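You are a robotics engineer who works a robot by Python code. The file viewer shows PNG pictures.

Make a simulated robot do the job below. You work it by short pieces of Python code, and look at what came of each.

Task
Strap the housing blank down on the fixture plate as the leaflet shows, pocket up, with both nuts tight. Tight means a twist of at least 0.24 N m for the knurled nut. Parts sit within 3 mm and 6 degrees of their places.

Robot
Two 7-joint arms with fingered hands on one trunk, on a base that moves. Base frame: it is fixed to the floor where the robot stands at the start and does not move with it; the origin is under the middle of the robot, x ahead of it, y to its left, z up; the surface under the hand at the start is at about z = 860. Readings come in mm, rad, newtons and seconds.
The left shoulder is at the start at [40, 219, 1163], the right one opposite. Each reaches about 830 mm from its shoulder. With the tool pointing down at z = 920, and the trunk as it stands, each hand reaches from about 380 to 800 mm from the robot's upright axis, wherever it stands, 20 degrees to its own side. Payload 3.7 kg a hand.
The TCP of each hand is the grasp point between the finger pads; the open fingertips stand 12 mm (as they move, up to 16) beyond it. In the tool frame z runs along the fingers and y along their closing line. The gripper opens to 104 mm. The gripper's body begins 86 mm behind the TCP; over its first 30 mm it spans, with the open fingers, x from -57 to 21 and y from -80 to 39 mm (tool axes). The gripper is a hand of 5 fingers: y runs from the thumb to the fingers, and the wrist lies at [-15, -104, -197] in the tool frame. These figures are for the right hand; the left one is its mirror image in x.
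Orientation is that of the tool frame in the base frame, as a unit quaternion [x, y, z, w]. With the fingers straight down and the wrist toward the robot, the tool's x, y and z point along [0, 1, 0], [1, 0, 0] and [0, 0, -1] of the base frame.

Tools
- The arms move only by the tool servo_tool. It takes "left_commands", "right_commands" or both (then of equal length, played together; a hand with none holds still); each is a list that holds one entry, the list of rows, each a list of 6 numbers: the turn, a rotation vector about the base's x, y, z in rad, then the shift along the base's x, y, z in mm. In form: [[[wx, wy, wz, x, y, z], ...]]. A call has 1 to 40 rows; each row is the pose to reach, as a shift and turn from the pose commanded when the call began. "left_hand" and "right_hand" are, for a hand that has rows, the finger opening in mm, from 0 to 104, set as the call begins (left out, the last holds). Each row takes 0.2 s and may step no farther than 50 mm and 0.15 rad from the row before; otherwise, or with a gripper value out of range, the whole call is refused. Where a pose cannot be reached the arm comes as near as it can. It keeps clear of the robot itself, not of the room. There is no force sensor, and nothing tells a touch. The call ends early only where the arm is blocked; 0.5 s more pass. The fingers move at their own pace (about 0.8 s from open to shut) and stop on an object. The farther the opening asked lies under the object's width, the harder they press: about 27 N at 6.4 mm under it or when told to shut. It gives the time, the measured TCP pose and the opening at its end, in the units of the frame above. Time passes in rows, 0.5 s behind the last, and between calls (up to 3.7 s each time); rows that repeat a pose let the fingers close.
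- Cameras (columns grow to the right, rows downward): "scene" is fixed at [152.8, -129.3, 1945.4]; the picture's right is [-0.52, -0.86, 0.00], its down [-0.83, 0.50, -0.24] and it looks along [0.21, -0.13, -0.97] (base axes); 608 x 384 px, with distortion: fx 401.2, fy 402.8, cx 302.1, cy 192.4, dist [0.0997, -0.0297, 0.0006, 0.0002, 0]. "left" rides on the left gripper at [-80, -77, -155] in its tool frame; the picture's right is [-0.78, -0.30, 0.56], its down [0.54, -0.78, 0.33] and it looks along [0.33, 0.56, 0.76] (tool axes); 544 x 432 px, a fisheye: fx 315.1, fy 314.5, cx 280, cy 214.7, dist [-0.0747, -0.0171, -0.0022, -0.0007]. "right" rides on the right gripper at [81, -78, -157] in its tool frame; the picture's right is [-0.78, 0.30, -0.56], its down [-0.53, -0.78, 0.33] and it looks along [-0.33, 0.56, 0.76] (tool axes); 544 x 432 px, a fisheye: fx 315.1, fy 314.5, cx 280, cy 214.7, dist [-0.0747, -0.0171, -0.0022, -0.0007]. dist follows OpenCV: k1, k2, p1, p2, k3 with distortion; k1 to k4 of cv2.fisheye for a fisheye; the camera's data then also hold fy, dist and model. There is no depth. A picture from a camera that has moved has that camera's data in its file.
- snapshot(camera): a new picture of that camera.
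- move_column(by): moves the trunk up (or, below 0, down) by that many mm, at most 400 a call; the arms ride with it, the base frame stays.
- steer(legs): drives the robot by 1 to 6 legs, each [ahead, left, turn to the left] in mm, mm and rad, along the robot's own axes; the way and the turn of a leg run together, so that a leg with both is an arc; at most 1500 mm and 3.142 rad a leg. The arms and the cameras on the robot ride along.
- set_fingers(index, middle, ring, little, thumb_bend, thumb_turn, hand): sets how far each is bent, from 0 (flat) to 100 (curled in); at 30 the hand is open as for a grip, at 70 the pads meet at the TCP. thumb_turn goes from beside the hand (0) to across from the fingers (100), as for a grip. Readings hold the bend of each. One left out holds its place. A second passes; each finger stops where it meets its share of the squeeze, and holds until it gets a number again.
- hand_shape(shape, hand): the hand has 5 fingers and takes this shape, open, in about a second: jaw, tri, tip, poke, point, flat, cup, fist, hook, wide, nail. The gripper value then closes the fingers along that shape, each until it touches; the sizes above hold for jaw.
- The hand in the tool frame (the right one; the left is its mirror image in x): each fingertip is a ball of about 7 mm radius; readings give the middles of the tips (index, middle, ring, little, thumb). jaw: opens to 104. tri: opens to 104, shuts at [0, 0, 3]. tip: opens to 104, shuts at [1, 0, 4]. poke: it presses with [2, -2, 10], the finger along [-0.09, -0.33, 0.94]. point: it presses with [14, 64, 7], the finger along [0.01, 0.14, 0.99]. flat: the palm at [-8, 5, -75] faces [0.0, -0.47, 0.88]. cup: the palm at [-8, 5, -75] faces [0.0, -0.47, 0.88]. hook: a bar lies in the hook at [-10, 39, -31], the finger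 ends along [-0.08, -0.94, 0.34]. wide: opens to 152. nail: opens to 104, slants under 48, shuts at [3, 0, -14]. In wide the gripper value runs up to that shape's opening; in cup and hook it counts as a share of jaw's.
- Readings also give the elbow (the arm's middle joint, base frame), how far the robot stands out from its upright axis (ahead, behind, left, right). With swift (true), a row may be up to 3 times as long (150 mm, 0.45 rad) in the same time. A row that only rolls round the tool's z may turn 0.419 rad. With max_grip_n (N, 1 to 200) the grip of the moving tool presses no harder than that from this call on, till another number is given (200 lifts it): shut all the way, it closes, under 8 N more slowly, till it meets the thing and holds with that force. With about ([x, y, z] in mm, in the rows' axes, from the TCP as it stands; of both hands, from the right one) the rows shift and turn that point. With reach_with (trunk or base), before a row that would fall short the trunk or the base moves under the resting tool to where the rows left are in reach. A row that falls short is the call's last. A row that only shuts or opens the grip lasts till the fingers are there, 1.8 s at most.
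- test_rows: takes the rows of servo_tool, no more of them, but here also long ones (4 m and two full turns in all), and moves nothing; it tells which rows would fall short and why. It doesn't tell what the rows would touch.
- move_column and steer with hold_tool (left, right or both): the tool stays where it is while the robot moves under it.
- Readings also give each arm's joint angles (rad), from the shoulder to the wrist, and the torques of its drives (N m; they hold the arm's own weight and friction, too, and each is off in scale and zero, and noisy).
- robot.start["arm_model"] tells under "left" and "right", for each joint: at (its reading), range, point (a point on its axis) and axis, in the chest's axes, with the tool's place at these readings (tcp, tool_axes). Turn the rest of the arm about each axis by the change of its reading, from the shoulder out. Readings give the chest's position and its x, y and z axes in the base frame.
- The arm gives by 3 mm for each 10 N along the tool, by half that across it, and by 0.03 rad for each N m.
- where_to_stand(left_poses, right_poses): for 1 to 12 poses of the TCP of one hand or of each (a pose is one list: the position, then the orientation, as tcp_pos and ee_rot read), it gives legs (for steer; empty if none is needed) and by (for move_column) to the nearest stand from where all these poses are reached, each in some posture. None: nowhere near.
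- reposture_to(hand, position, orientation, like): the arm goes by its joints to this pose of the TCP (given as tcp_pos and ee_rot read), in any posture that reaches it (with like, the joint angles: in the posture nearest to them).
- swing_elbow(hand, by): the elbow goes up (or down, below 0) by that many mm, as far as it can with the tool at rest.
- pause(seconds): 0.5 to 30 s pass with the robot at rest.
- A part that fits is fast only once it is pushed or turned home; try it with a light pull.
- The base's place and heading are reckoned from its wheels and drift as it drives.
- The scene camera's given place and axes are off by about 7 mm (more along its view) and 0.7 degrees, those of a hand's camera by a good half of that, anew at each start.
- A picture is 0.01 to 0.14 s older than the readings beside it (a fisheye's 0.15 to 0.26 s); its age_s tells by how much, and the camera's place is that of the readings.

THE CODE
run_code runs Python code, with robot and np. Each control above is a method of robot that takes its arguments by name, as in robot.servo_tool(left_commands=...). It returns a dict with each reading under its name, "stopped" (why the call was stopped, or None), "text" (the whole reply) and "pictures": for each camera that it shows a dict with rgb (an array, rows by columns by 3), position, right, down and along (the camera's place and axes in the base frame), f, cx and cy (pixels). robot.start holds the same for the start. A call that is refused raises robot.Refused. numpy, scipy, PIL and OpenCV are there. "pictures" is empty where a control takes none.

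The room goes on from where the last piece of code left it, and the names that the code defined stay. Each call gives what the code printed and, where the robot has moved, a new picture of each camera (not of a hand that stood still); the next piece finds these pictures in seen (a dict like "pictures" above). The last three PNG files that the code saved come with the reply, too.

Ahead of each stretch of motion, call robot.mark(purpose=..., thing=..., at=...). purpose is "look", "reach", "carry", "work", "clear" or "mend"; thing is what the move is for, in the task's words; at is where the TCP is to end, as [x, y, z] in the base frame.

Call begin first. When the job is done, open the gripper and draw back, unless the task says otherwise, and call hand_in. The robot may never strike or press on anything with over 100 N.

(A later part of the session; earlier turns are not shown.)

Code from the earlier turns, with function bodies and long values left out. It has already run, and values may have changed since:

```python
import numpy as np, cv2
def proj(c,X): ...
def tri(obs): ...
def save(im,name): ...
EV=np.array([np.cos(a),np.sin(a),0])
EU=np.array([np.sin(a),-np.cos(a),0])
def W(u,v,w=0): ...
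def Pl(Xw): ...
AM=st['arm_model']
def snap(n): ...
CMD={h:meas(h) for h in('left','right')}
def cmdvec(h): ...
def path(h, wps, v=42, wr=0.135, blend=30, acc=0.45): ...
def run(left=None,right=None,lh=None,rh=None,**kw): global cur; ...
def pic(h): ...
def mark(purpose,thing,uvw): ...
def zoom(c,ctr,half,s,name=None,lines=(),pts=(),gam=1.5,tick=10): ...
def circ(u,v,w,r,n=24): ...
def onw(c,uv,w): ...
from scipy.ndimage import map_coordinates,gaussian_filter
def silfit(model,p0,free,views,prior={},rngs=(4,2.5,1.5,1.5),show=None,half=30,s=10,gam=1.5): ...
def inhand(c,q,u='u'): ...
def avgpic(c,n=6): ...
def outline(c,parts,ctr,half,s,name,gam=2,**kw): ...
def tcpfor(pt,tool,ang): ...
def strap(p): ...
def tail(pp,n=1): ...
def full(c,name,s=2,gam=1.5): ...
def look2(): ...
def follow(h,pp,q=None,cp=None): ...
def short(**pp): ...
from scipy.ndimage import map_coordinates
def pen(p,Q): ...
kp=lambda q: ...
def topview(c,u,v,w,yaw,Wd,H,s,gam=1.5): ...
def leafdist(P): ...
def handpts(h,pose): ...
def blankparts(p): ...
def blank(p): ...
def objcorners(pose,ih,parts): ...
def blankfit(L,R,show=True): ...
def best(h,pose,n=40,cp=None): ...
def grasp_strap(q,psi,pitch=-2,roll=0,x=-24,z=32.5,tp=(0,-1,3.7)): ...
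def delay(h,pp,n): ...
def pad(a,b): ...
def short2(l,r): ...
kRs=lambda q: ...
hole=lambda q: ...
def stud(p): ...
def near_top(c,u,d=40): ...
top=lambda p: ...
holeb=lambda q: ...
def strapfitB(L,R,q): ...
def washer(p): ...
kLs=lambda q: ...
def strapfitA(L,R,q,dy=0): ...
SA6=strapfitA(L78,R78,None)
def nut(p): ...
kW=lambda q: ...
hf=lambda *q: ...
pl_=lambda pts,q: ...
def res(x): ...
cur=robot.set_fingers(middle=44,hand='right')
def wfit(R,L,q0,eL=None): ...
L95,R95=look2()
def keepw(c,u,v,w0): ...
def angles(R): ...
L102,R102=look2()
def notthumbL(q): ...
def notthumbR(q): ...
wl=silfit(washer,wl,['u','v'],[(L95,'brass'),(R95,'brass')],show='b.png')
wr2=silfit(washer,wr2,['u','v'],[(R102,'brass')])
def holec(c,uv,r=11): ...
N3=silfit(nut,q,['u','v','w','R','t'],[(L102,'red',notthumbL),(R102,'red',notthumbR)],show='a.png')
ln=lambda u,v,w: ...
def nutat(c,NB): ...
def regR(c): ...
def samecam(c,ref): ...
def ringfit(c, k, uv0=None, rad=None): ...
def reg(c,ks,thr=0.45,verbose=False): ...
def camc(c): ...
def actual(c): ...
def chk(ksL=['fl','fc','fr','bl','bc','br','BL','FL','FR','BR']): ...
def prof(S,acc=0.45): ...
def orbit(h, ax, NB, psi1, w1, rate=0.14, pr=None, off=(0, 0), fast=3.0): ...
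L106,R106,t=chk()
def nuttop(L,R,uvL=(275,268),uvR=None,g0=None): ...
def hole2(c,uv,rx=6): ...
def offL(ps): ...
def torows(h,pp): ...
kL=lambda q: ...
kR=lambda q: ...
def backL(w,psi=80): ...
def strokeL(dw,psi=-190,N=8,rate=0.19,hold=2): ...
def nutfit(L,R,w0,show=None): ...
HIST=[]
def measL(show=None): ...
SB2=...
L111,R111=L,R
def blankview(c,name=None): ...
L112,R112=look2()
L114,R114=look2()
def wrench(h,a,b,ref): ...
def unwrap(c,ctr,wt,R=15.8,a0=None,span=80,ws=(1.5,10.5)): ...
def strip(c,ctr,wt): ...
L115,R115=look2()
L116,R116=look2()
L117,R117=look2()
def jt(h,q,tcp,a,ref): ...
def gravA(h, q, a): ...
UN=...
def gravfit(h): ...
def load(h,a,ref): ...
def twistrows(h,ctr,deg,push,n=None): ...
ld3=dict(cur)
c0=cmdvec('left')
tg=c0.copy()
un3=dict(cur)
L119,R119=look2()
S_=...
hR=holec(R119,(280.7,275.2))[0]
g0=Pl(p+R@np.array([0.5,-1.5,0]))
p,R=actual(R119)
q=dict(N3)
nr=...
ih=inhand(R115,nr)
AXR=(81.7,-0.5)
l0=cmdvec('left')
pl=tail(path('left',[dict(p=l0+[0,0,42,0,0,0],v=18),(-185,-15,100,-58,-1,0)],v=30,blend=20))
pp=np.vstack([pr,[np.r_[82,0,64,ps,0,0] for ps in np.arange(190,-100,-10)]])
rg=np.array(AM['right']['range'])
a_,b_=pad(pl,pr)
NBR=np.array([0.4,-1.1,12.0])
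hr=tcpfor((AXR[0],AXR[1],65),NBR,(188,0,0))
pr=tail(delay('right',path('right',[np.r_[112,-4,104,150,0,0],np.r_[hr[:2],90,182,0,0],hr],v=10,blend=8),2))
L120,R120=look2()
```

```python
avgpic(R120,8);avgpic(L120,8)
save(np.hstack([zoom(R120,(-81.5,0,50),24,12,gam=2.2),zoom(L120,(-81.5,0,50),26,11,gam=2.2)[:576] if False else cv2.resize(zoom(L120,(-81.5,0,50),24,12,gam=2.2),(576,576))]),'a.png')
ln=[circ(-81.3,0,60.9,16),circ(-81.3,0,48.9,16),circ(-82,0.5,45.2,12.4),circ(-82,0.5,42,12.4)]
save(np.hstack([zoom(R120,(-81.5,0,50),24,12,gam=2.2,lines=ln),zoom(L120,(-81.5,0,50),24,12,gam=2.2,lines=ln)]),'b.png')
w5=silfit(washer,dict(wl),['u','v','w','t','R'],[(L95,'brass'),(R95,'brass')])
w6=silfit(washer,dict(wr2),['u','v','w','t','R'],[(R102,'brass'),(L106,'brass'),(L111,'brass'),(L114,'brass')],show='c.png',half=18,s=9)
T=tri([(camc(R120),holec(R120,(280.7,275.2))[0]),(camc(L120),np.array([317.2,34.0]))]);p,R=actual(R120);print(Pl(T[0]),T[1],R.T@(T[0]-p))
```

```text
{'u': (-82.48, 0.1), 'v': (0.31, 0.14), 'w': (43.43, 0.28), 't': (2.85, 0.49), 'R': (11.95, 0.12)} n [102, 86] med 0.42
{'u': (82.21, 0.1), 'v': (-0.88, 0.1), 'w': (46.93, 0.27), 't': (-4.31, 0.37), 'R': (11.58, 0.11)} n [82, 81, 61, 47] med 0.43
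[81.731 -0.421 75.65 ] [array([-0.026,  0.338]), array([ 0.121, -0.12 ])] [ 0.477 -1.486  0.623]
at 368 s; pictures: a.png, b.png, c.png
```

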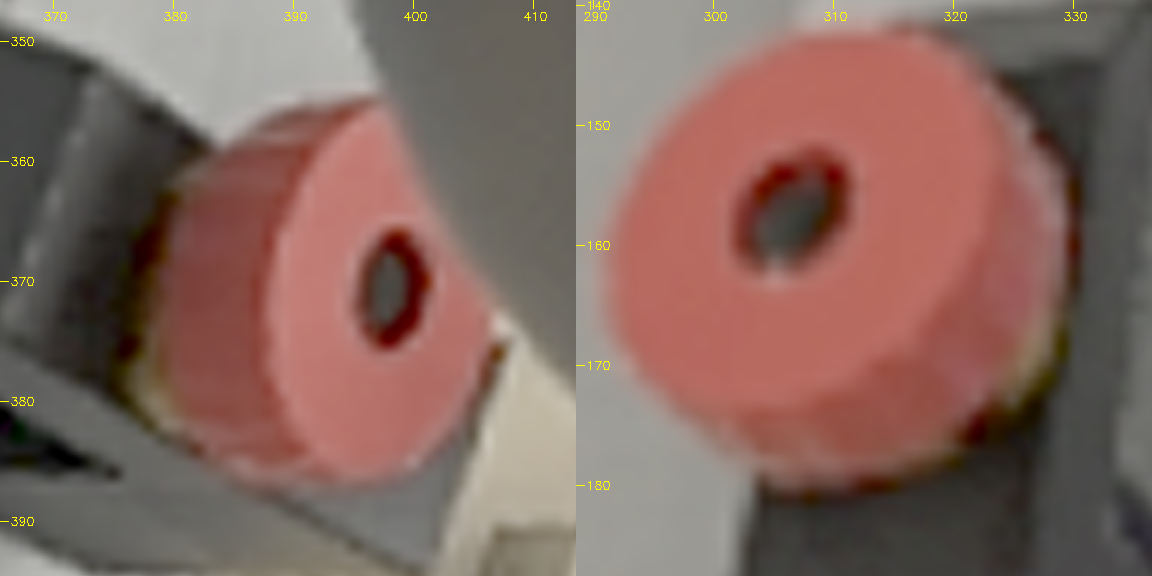

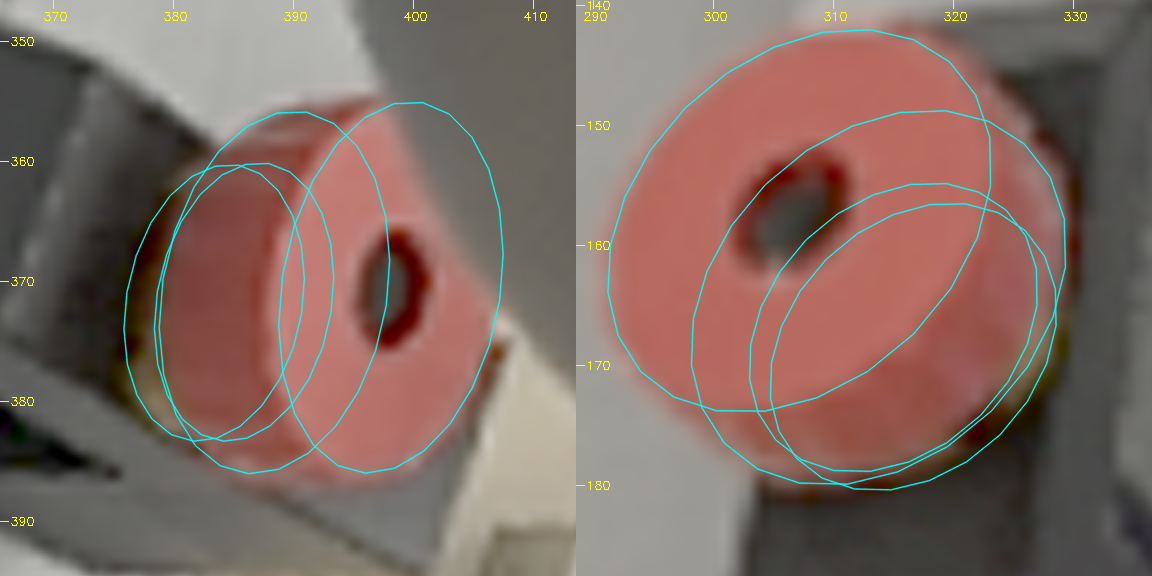

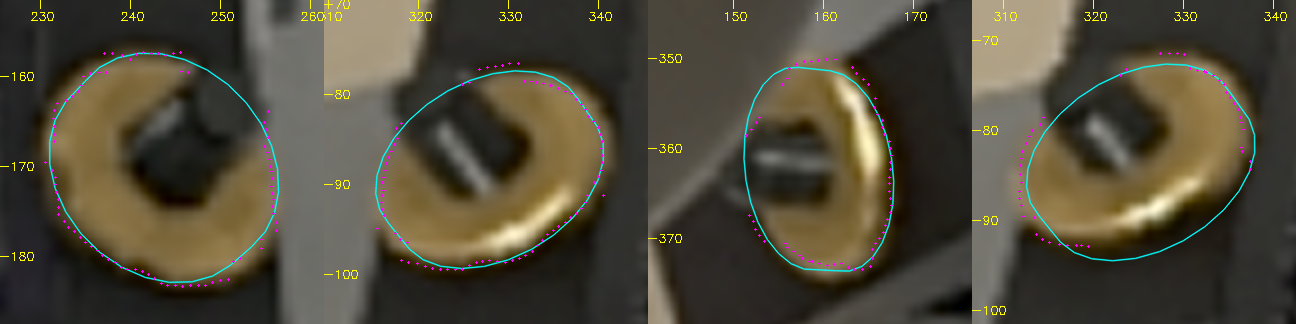

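```python
cs=[R102,R111,L114,L117,L95]
ln=lambda:[circ(81.6,-0.7,56.6,4.2)]
save(np.hstack([zoom(c,(81.6,-0.7,54),10,14,gam=2.2,lines=ln()) for c in cs[:4]]),'a.png')
save(np.hstack([zoom(c,(81.6,-0.7,54),10,14,gam=2.2) for c in cs[:4]]),'b.png')
SAn=silfit(strap,dict(SA6),['u','v','yaw'],[(R120,'dark',lambda q:(q[:,0]<238)&~((q[:,1]>290)&(q[:,0]>214))),(R102,'dark',lambda q:q[:,1]>195),(L120,'dark',lambda q:(q[:,1]>58)|(q[:,0]>345))],rngs=(2.5,1.5,1.5),show='c.png',half=60,s=4)
```

```text
{'u': (81.23, 0.07), 'v': (0.73, 0.17), 'yaw': (178.44, 0.29)} n [130, 177, 82] med 0.3
at 368 s; pictures: a.png, b.png, c.png
```

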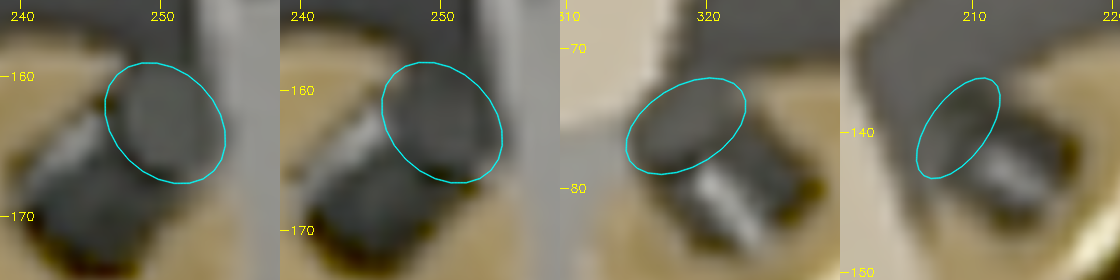

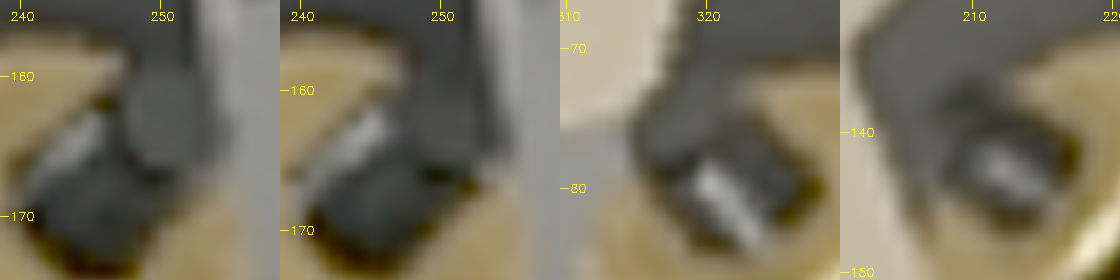

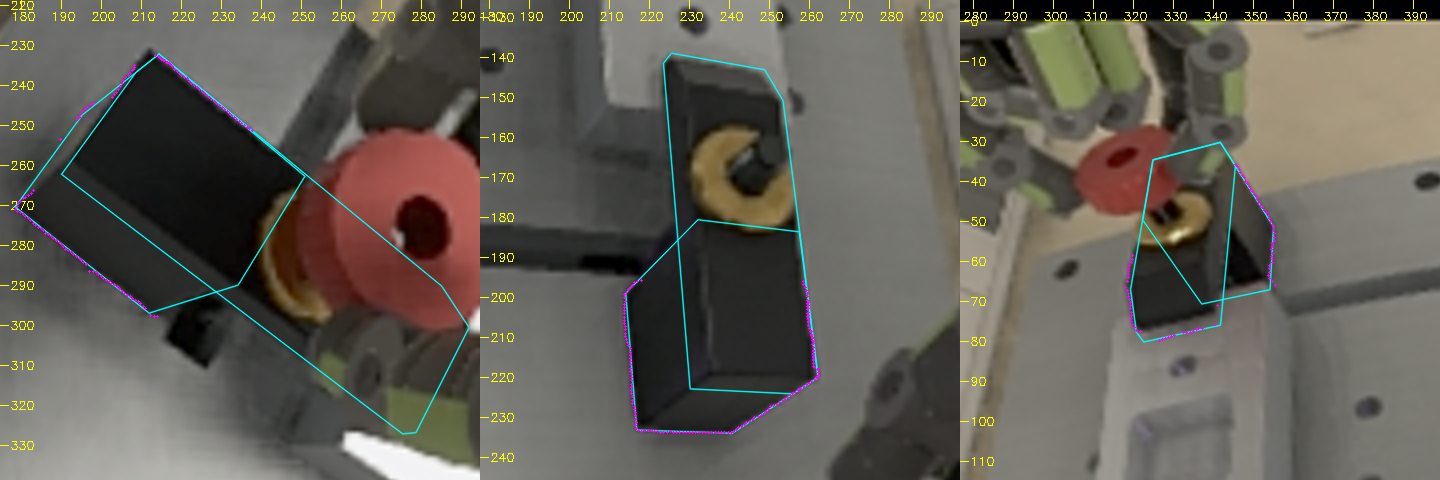

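```python
print({k:round(float(v),1) for k,v in SA6.items()});print({k:round(float(v),1) for k,v in SB2.items()})
AXR=(81.6,-0.6);NBR=np.array([0.45,-1.35,12.3])
tg=cmdvec('right');tg[:3]+=[-0.1,0,-4.2]
mark('carry','knurled nut',tg)
run(right=tail(path('right',[tg],v=3)))
KR=['bl','bc','br','BR','FR'];KL=['fl','fc','fr','FL','FR']
def topR(R,L,w0):
    hr_=holec(R,proj(camc(R),W(81.6,-0.6,w0)) if False else (280.5,275.5))[0]
    uv=proj(camc(L),W(*onw(R,hr_,w0)));I=L['rgb'].astype(float)
    for it in range(3):
        x0,y0=int(round(uv[0])),int(round(uv[1]));r=7;G=I[y0-r:y0+r+1,x0-r:x0+r+1,0];yy,xx=np.mgrid[-r:r+1,-r:r+1]
        el=np.hypot((xx*0.87-yy*0.5)/5.8,(xx*0.5+yy*0.87)/3.6)<1
        hi=np.percentile(G[el],85);lo=np.percentile(G[el],8);m=np.clip(((hi-G)/(hi-lo)-0.3)/0.5,0,1)*el
        uv=np.array([x0+(m*xx).sum()/m.sum(),y0+(m*yy).sum()/m.sum()])
    T=tri([(camc(R),hr_),(camc(L),uv)]);p,Rm=actual(R)
    print('top',Pl(T[0]),np.round(T[1],2).tolist(),'tool',Rm.T@(T[0]-p),hr_,uv);return Pl(T[0])
topR(R120,L120,75.6)
L121,R121=look2();reg(L121,KL);reg(R121,KR)
T=topR(R121,L121,71.3);print(nutat(R121,NBR))
save(np.hstack([zoom(R121,(82,0,60),40,7,gam=1.7),zoom(L121,(82,0,60),28,10,gam=1.7)]),'c.png')
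```

```text
{'u': 81.2, 'v': -0.4, 'w': 0.4, 'yaw': 179.7, 'L0': 45.9, 'L1': 35.6, 'Wd': 25.1, 'T': 11.3, 'H': 42.0, 'hl': 34.4, 'cz': 6.7, 'cx': 12.8, 'tu': 0.5, 'tv': 0.0}
{'u': -82.1, 'v': 0.3, 'w': 0.0, 'yaw': -1.3, 'L0': 45.9, 'L1': 35.6, 'Wd': 25.1, 'T': 11.3, 'H': 42.0, 'hl': 34.4, 'cz': 6.7, 'cx': 12.8, 'tu': 0.0, 'tv': 0.0}
t 369.6 rows 5 stopped None
["right joints allow a turn about the tool's z of: [2.443, -0.698]"]
right at [81.525 -1.637 72.308] [188.099  -0.072   0.089] err [-0.832 -0.292 -0.492] [-0.058 -0.099  0.099] gap 24.1 elbow [ 258. -107.  311.] q [1.709, 0.398, -1.813, 1.285, 2.178, -1.915, -2.384]
top [81.82  -0.204 75.912] [[-0.03, 0.42], [0.15, -0.15]] tool [ 0.596 -1.688  0.361] [280.435 275.733] [316.902  33.889]
top [81.899 -0.16  72.128] [[-0.01, 0.15], [0.05, -0.05]] tool [ 0.626 -1.541 -0.236] [280.972 275.61 ] [318.387  36.326]
[81.774 -0.397 59.592]
at 370 s; pictures: scene, right, c.png
```

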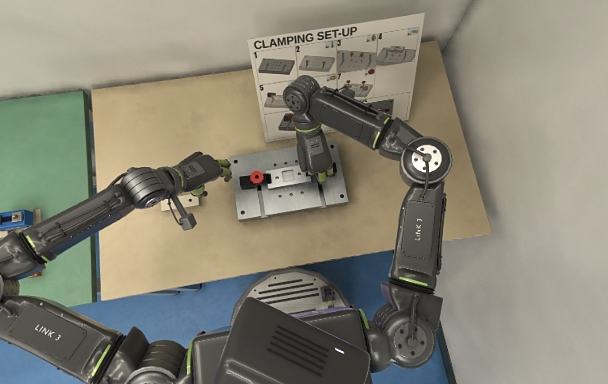

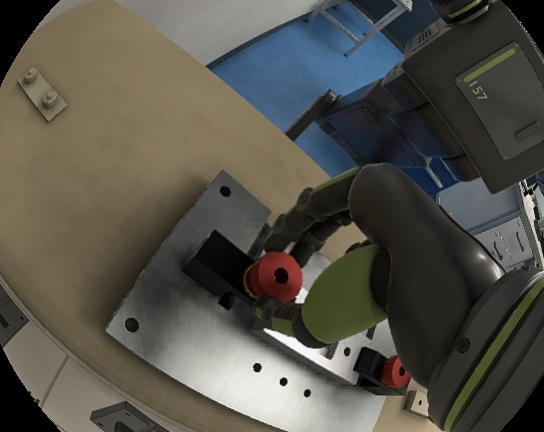

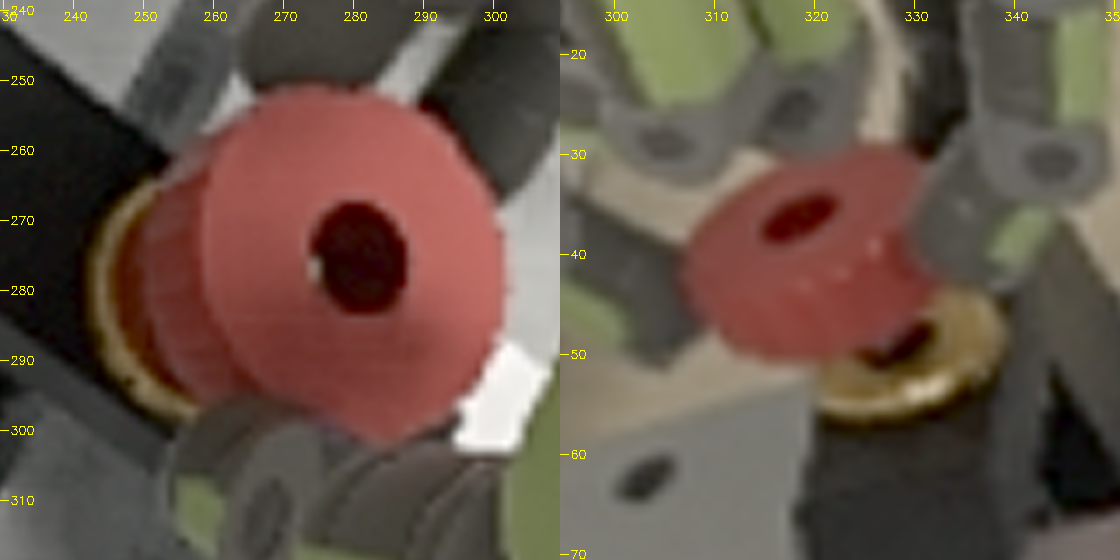

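```python
tg=cmdvec('right');tg[:3]+=[-0.2,-0.3,-8.0]
mark('carry','knurled nut',tg)
run(right=tail(path('right',[tg],v=2.5)))
L122,R122=look2();reg(L122,KL);reg(R122,KR)
T=topR(R122,L122,65.5);print(nutat(R122,NBR),Pl(actual(R122)[0])-cmdvec('right')[:3],R122['tips'][[0,1,4]].tolist(),cur['right_joint torques'])
save(np.hstack([zoom(R122,(82,0,58),40,7,gam=1.7),zoom(L122,(82,0,58),28,10,gam=1.7)]),'c.png')
```

```text
t 371.1 rows 7 stopped None
["right joints allow a turn about the tool's z of: [2.269, -0.873]"]
right at [81.431 -0.818 64.908] [187.938  -0.072   0.089] err [-0.726  0.827  0.108] [-0.058 -0.099 -0.062] gap 24.2 elbow [ 258. -111.  307.] q [1.695, 0.396, -1.813, 1.283, 2.166, -1.906, -2.386]
top [81.82  -0.387 65.73 ] [[0.0, -0.04], [-0.01, 0.01]] tool [ 0.658 -1.64  -0.8  ] [281.376 275.747] [321.164  40.143]
[81.683 -0.729 52.629] [-0.759 -0.459  0.132] [[10.1, 16.3, 4.3], [-8.6, 18.0, 3.8], [1.8, -22.3, 3.5]] [20.59, -0.23, 5.79, -1.09, 0.73, 0.06, -0.17]
at 371 s; pictures: scene, right, c.png
```

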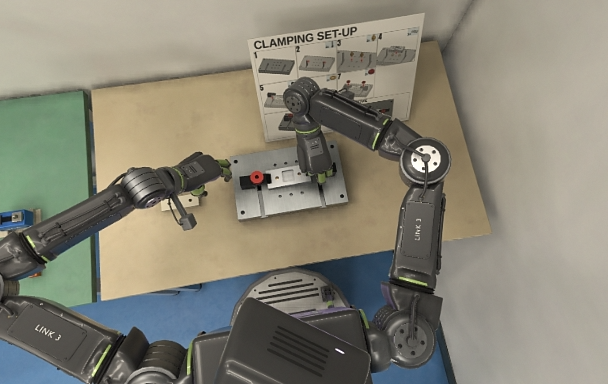

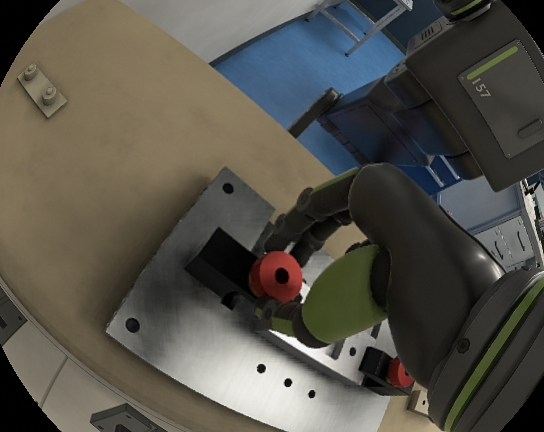

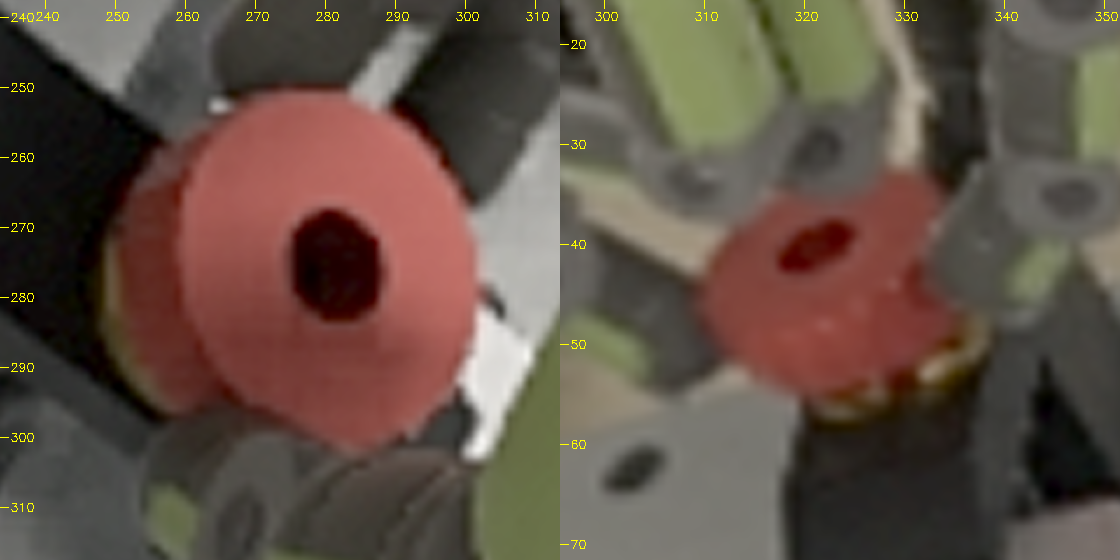

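```python
def offR(ps): return np.array([np.interp(ps,[-80,45,188],[0.4,1.6,0.8]),np.interp(ps,[-80,45,188],[-0.6,0.3,0.4])])
NBR=np.array([0.6,-1.5,12.0])
pp=orbit('right',AXR,NBR,-78,cmdvec('right')[2]-0.9,off=offR,rate=0.16)
tx=short(right=pp);print(len(pp),tx);assert tx.startswith('every')
mark('work','knurled nut',pp[-1])
run(right=pp)
snap('right');L123,R123=look2();reg(L123,KL);reg(R123,['fl','fc','fr','bl','bc','br','BR','BL'],verbose=True)
print(nutat(R123,NBR),Pl(actual(R123)[0])-cmdvec('right')[:3],R123['tips'][[0,1,4]].tolist(),cur['right_joint torques'],holec(R123,(280.5,275.5)))
save(np.hstack([zoom(R123,(82,0,58),56,5,gam=1.7),zoom(L123,(82,0,58),28,10,gam=1.7)]),'c.png')
```

```text
32 every row is in reach
t 378.0 rows 32 stopped None
["right joints allow a turn about the tool's z of: [0.698, -2.094]"]
right at [82.296 -0.279 63.008] [-78.232  -0.352  -0.088] err [-1.315  1.182 -0.892] [-0.013 -0.362 -0.232] gap 26.4 elbow [ 247. -118.  366.] q [1.915, 0.353, -2.012, 1.834, 1.56, -1.792, 2.74]
right [-0.037 -0.043  0.042] [ 0.927  0.639 -1.162] {'fc': [0.1, -0.1], 'fr': [-0.2, -0.1], 'bl': [-0.1, 0.0], 'bc': [0.0, -0.0], 'br': [0.0, 0.2], 'BR': [0.0, -0.1]}
[81.401 -1.65  51.182] [-0.683 -0.466 -0.709] [[9.2, 17.9, 3.7], [-8.6, 18.0, 3.8], [1.8, -22.3, 3.5]] [18.15, 1.19, 6.1, -2.19, 0.27, 0.04, 0.04] (array([282.85 , 275.782]), np.float64(7.54912266175088))
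at 378 s; pictures: scene, right, c.png
```

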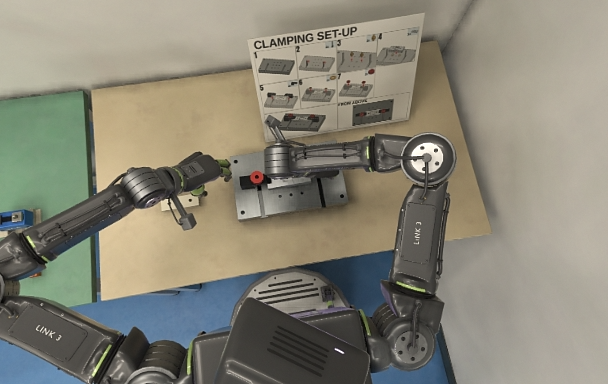

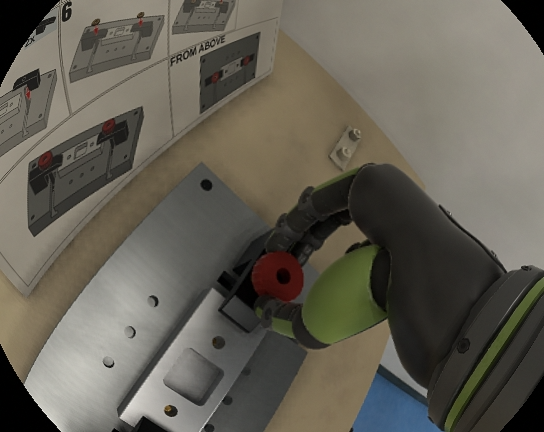

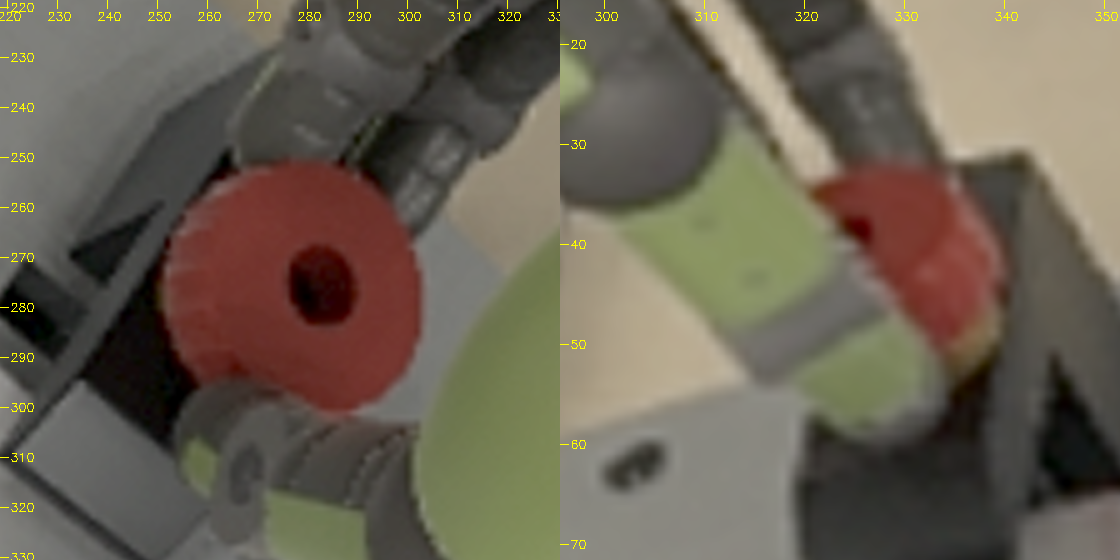

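```python
def offR(ps): return np.array([np.interp(ps,[-80,45,188],[0.7,1.6,0.8]),np.interp(ps,[-80,45,188],[0.7,0.4,0.4])])
UN['right']=[]
def backR(w,psi=190):
    pp=delay('right',orbit('right',AXR,NBR,psi,w,off=offR,rate=0.29),1)
    tx=short(right=pp);assert tx.startswith('every'),tx
    mark('work','knurled nut',pp[-1]);r=run(right=pp,rh=45);assert r['stopped'] is None
    UN['right'].append((r['right_joint angles'],r['right_joint torques']))
def strokeR(dw,psi=-80,N=8,rate=0.19,hold=2,rh=0):
    pp=delay('right',orbit('right',AXR,NBR,psi,cmdvec('right')[2]-dw,off=offR,rate=rate),hold)
    tx=short(right=pp);assert tx.startswith('every'),tx
    mark('work','knurled nut',pp[-1]);r=run(right=pp,rh=rh,max_grip_n=N);assert r['stopped'] is None
    print(r['right_fingertips'][0],r['right_fingertips'][1],r['right_fingertips'][4],r['right_joint torques'])
SAm=dict(SB2);SAm.update(u=81.5,v=0.5,yaw=178.5)
def measR(w0):
    global SAm
    snap('right');snap('right');L,R=look2();reg(L,KL);reg(R,KR);T=topR(R,L,w0)
    SAm=silfit(strap,dict(SAm),['u','v','yaw'],[(R,'dark',lambda q:(q[:,0]<238)&~((q[:,1]>290)&(q[:,0]>214))),(L,'dark',lambda q:(q[:,1]>60)|((q[:,0]>346)&(q[:,1]>46)))],rngs=(2.5,1.5,1.5))
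    print('er',Pl(actual(R)[0])-cmdvec('right')[:3]);HIST.append((L,R,T,SAm));return L,R,T
backR(65.2)
L,R,T=measR(64.6)
save(np.hstack([zoom(R,(82,0,58),56,5,gam=1.7),zoom(L,(82,0,58),28,10,gam=1.7)]),'c.png')
```

```text
t 383.4 rows 20 stopped None
["right joints allow a turn about the tool's z of: [2.269, -0.698]"]
right at [79.852 -2.587 65.608] [189.728  -0.323   0.031] err [-2.218 -0.805  0.408] [-0.313 -0.086 -0.272] gap 44.9 elbow [ 255. -111.  311.] q [1.716, 0.382, -1.85, 1.286, 2.182, -1.897, -2.419]
top [81.411 -2.037 65.018] [[0.01, -0.12], [-0.04, 0.04]] tool [ 2.055 -0.54  -1.109] [280.411 273.198] [322.438  39.671]
{'u': (81.95, 0.13), 'v': (0.12, 0.13), 'yaw': (177.53, 0.21)} n [116, 80] med 0.31
er [-2.591 -1.142 -1.29 ]
at 383 s; pictures: scene, right, c.png
```

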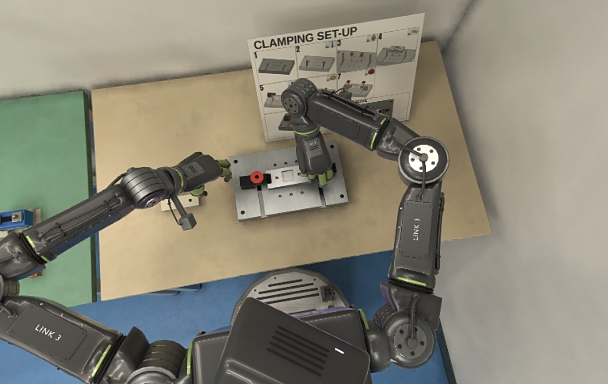

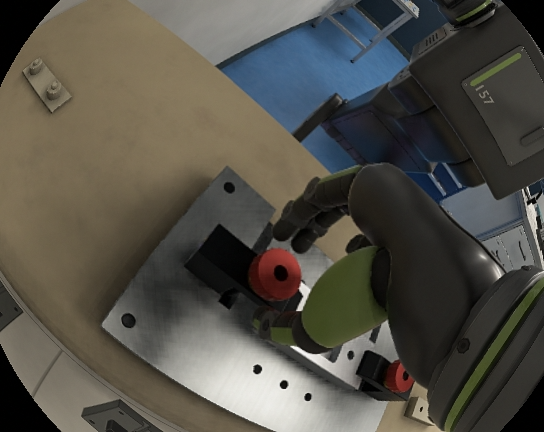

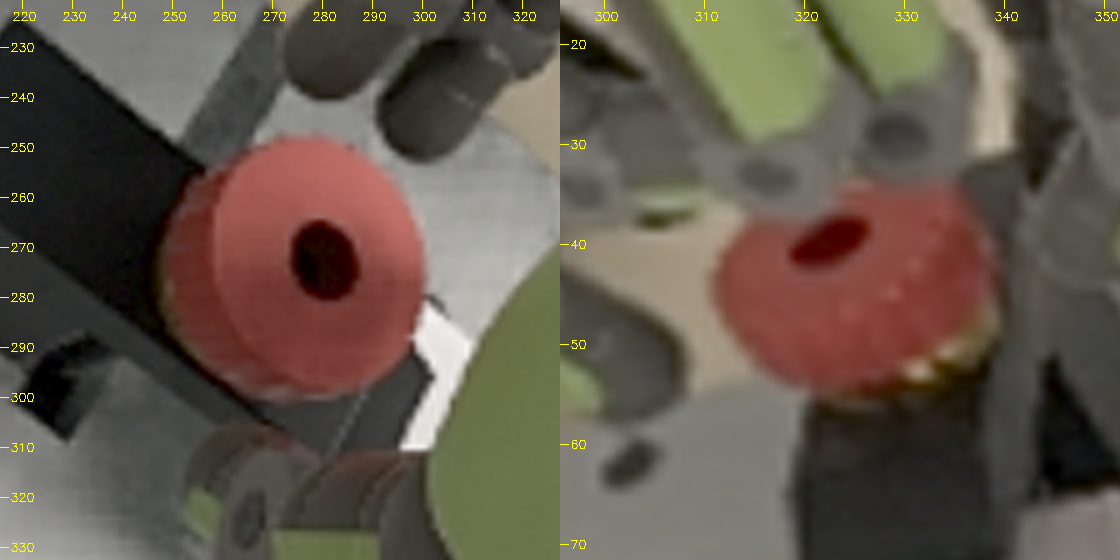

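```python
AXR=(81.7,0.2)
def strokeR(dw,psi=-80,N=8,rate=0.19,hold=2,rh=0,pre=(0,0,0)):
    c0=cmdvec('right');c1=c0+np.r_[pre,0,0,0];keep=CMD['right']
    CMD['right']=(W(*c1[:3]),keep[1]);pp=orbit('right',AXR,NBR,psi,c1[2]-dw,off=offR,rate=rate);CMD['right']=keep
    pp=np.vstack([[c1]]*hold+[pp])
    tx=short(right=pp);assert tx.startswith('every'),tx
    mark('work','knurled nut',pp[-1]);r=run(right=pp,rh=rh,max_grip_n=N);assert r['stopped'] is None
    print(r['right_fingertips'][0],r['right_fingertips'][1],r['right_fingertips'][4],r['right_joint torques'])
strokeR(1.7,pre=(1.2,0.3,0.5))
snap('right');Rx=pic('right');avgpic(Rx,2);reg(Rx,['fc','fr','bl','bc','br','BR']);print('end of stroke',nutat(Rx,NBR),Pl(actual(Rx)[0])-cmdvec('right')[:3],onw(Rx,holec(Rx,(281.5,275.5))[0],63.9))
backR(64.8)
L,R,T=measR(63.8)
save(np.hstack([zoom(R,(82,0,58),56,5,gam=1.7),zoom(L,(82,0,58),28,10,gam=1.7)]),'c.png')
```

```text
t 389.6 rows 29 stopped None
["right joints allow a turn about the tool's z of: [0.698, -2.269]"]
right at [81.547  0.294 62.708] [-80.649  -0.342   0.034] err [-2.435 -0.276 -1.292] [ 0.091 -0.332 -0.649] gap 25.8 elbow [ 245. -116.  365.] q [1.911, 0.346, -2.014, 1.813, 1.578, -1.798, 2.765]
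[8.1, 18.5, 3.9] [-8.7, 18.8, 4.1] [-1.1, -22.0, 2.9] [19.6, 1.09, 5.86, -2.18, -0.02, -0.19, 0.14]
end of stroke [81.346 -0.294 51.177] [-1.103 -1.22  -0.817] [81.365 -1.125 63.9  ]
t 394.8 rows 20 stopped None
["right joints allow a turn about the tool's z of: [2.269, -0.698]"]
right at [81.573 -2.901 63.808] [189.889  -0.338  -0.131] err [-0.597 -1.92  -0.992] [-0.355  0.071 -0.111] gap 44.9 elbow [ 254. -107.  312.] q [1.717, 0.386, -1.85, 1.285, 2.185, -1.901, -2.426]
top [82.116 -1.046 63.994] [[0.0, -0.05], [-0.02, 0.02]] tool [ 1.701 -0.891 -0.561] [280.187 274.003] [322.072  39.845]
{'u': (82.0, 0.15), 'v': (0.71, 0.15), 'yaw': (177.22, 0.25)} n [112, 64] med 0.29
er [-1.592 -1.217 -1.361]
at 395 s; pictures: scene, c.png
```

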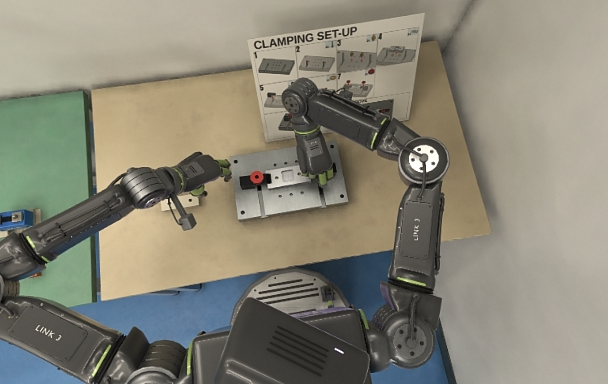

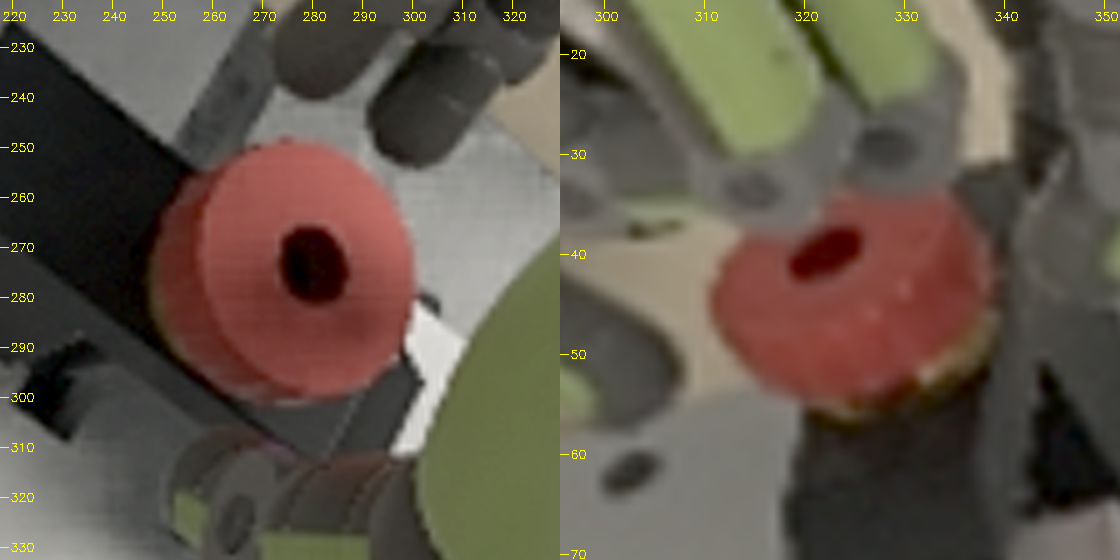

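```python
avgpic(L,6);avgpic(R,6)
kRr=lambda q:((q[:,0]<246)&(q[:,1]<275))|((q[:,0]<214))
kLr=lambda q:(q[:,1]>60)|((q[:,0]>346)&(q[:,1]>46))
S2=silfit(strap,dict(SAm),['u','v','yaw','L1'],[(R,'dark',kRr),(L,'dark',kLr)],rngs=(2.5,1.5,1.5),show='a.png',half=55,s=6)
S3=silfit(strap,dict(SAm),['u','v','yaw','L1'],[(R102,'dark',lambda q:(q[:,1]>195)|(q[:,1]<152)),(L114,'dark',lambda q:(q[:,1]>100)|(q[:,0]>335))],rngs=(3,1.5,1.5),show='b.png',half=55,s=6)
```

```text
{'u': (82.05, 0.15), 'v': (1.04, 0.15), 'yaw': (176.61, 0.24), 'L1': (31.28, 0.33)} n [125, 79] med 0.3
{'u': (81.29, 0.08), 'v': (0.96, 0.1), 'yaw': (177.45, 0.17), 'L1': (35.03, 0.18)} n [228, 149] med 0.29
at 395 s; pictures: a.png, b.png
```

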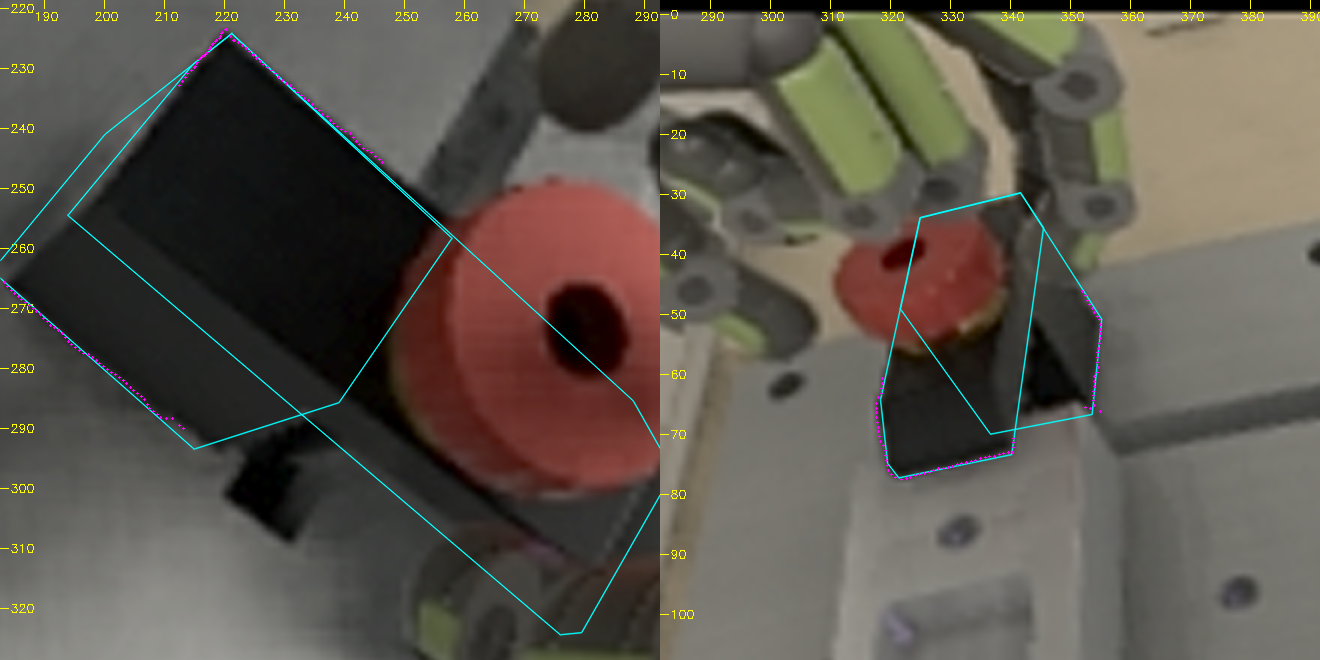

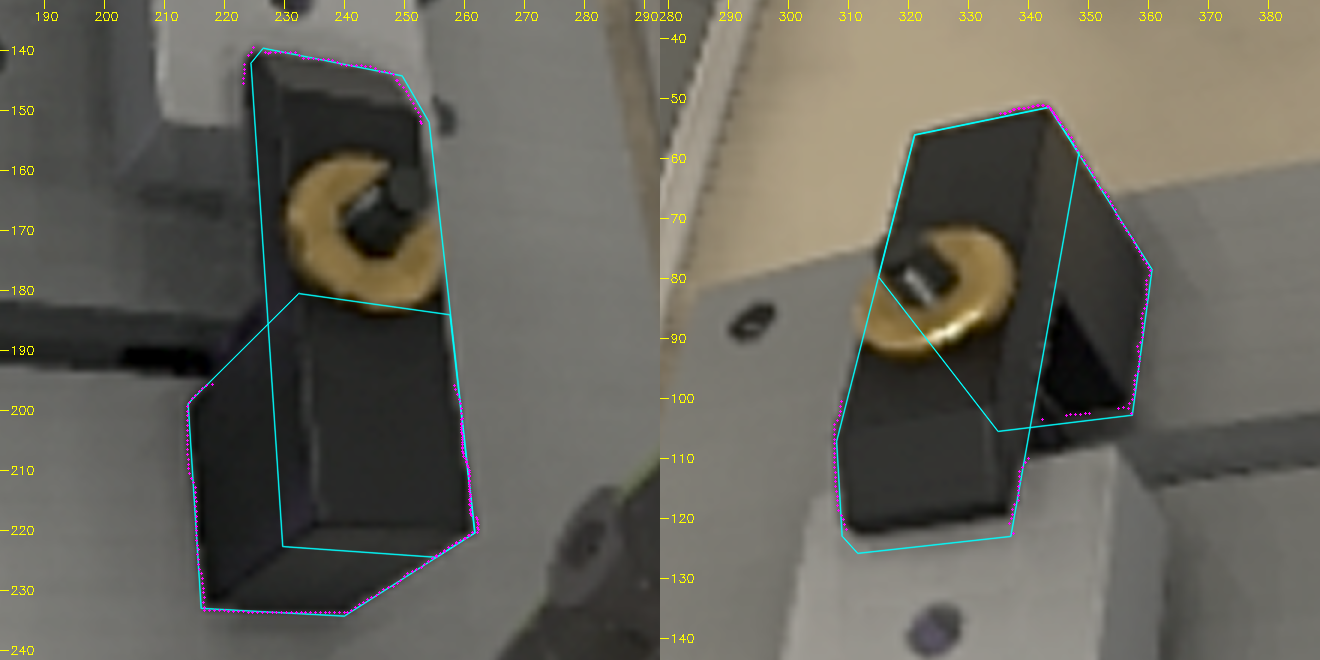

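```python
S4=dict(SAm);S4.update(u=81.3,v=0.5,yaw=178.4)
bl_=[[(-60,-25,30),(60,-25,30),(60,25,30),(-60,25,30),(-60,-25,30)],circ(30,0,30,4.1),circ(-30,0,30,4.1)]
ims=[]
for k in ['L95','L106','L113','L114']:
    c=globals()[k];im=outline(c,strap(S4),(55,0,30),(32,40),5,None,gam=1.8,lines=bl_);cv2.putText(im,k,(100,390),0,0.8,(255,0,255),2);ims.append(im)
ims2=[]
for k in ['L117','L120','R95','R123']:
    c=globals()[k];im=outline(c,strap(S4),(55,0,30),(32,40),5,None,gam=1.8,lines=bl_);cv2.putText(im,k,(100,390),0,0.8,(255,0,255),2);ims2.append(im)
save(np.vstack([np.hstack(ims),np.hstack(ims2)]),'a.png')
```

```text
at 395 s; pictures: a.png
```

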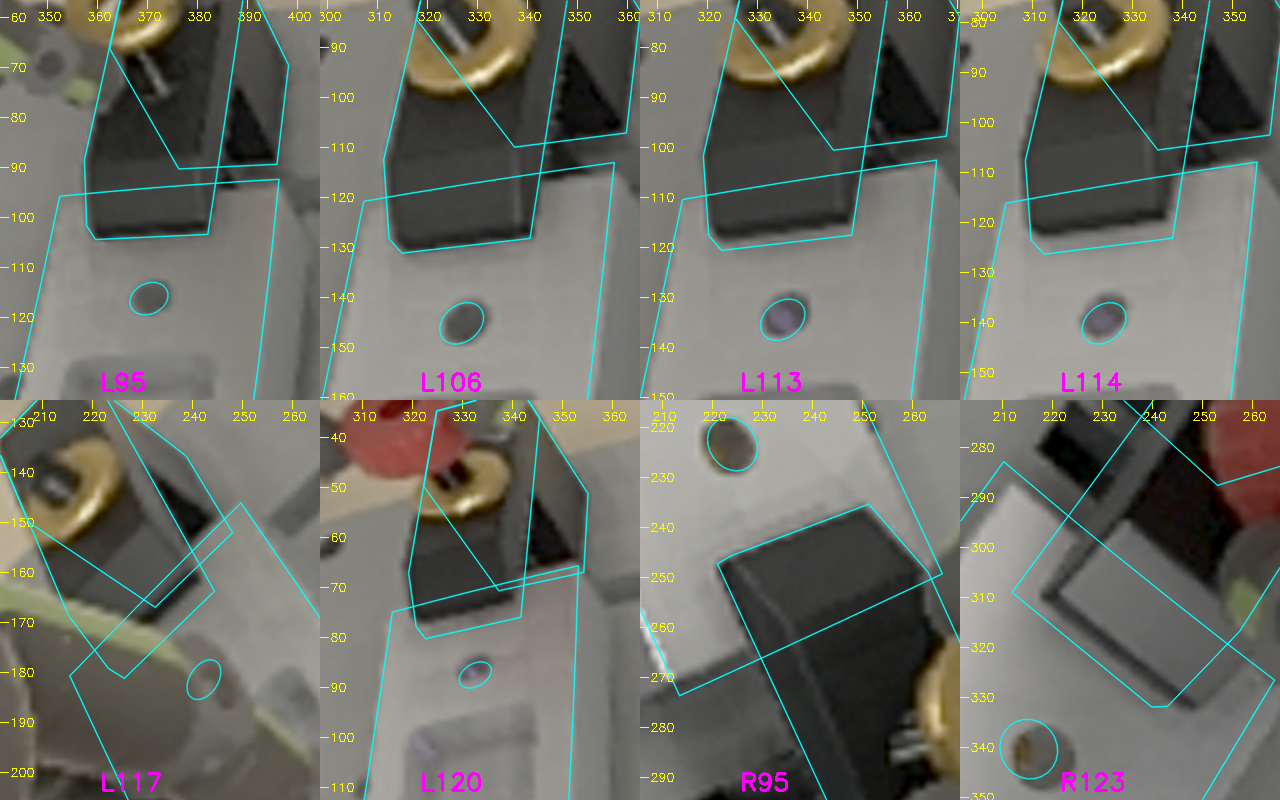

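```python
def ringat(c,P,rad=4.1,rng=6):
    cc=camc(c);uv=proj(cc,P);th=np.linspace(0,2*np.pi,48,endpoint=False)
    I=gaussian_filter(np.log(c['rgb'].astype(float).mean(2)+8),0.5)
    e=np.array([proj(cc,P+np.cos(t)*EU+np.sin(t)*EV)-uv for t in th]);n=e/np.linalg.norm(e,axis=1)[:,None]
    def sc(x):
        p=x[:2]+e*x[2];a=p+0.8*n;b=p-0.8*n
        d=map_coordinates(I,[a[:,1],a[:,0]],order=1)-map_coordinates(I,[b[:,1],b[:,0]],order=1);return -np.mean(np.sqrt(np.clip(d,0,None)+1e-4))
    g0=min((sc(np.array([uv[0]+dx,uv[1]+dy,rad])),dx,dy) for dx in np.arange(-rng,rng+.1,0.5) for dy in np.arange(-rng,rng+.1,0.5))
    from scipy.optimize import minimize
    x0=np.array([uv[0]+g0[1],uv[1]+g0[2],rad]);so=minimize(sc,x0,method='Nelder-Mead',options=dict(initial_simplex=np.vstack([x0,x0+np.diag([0.4,0.4,0.3])])))
    return so.x[:2]
def bholes(cs):
    out=[]
    for u in(-30,30):
        T=tri([(camc(c),ringat(c,W(u,0,30.5),rng=4)) for c in cs]);out.append(Pl(T[0]));print(u,Pl(T[0]),np.round(T[1],1).tolist())
    print('tilt',np.degrees(np.arctan2(out[1][2]-out[0][2],60)))
print('before');bholes([L95,R95,R102,L102,L106])
print('after stroke 6');bholes([R111,L112,R112])
print('after stroke 7');bholes([R114,L114])
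print('now');bholes([R119,L120,R123,L123])
save(np.hstack([zoom(c,(0,0,20),(45,60),6,gam=1.8,lines=bl_) for c in(R102,R119)]),'a.png')
save(zoom(R,(0,0,20),(85,70),6,gam=1.8,lines=bl_),'b.png')
save(zoom(L,(0,0,20),(50,70),7,gam=1.8,lines=bl_),'c.png')
```

```text
before
-30 [-29.817  -0.805  29.954] [[0.1, 0.1], [0.1, 0.1], [0.1, -0.1], [0.1, 0.1], [-0.0, 0.1]]
30 [30.093 -0.882 29.929] [[0.1, 0.1], [-0.1, 0.0], [0.2, -0.0], [0.0, 0.0], [0.0, -0.1]]
tilt -0.02348725729480688
after stroke 6
-30 [-29.923  -0.976  30.373] [[-0.0, -0.2], [-0.4, -0.1], [0.1, 0.4]]
30 [30.045 -1.02  30.65 ] [[0.2, -0.2], [-0.4, -0.1], [-0.1, 0.5]]
tilt 0.26506273905713373
after stroke 7
-30 [-29.813  -1.269  30.051] [[0.0, -0.0], [0.0, 0.0]]
30 [30.08  -1.026 31.866] [[-0.0, 0.0], [-0.1, -0.0]]
tilt 1.7325782469059323
now
-30 [-30.241  -1.074  29.91 ] [[-0.1, -0.2], [-0.1, 0.2], [-0.2, -0.3], [0.2, -0.2]]
30 [29.92  -1.115 32.398] [[0.2, -0.4], [0.1, -0.2], [-0.2, -0.7], [0.3, 0.2]]
tilt 2.37467016142144
at 395 s; pictures: a.png, b.png, c.png
```

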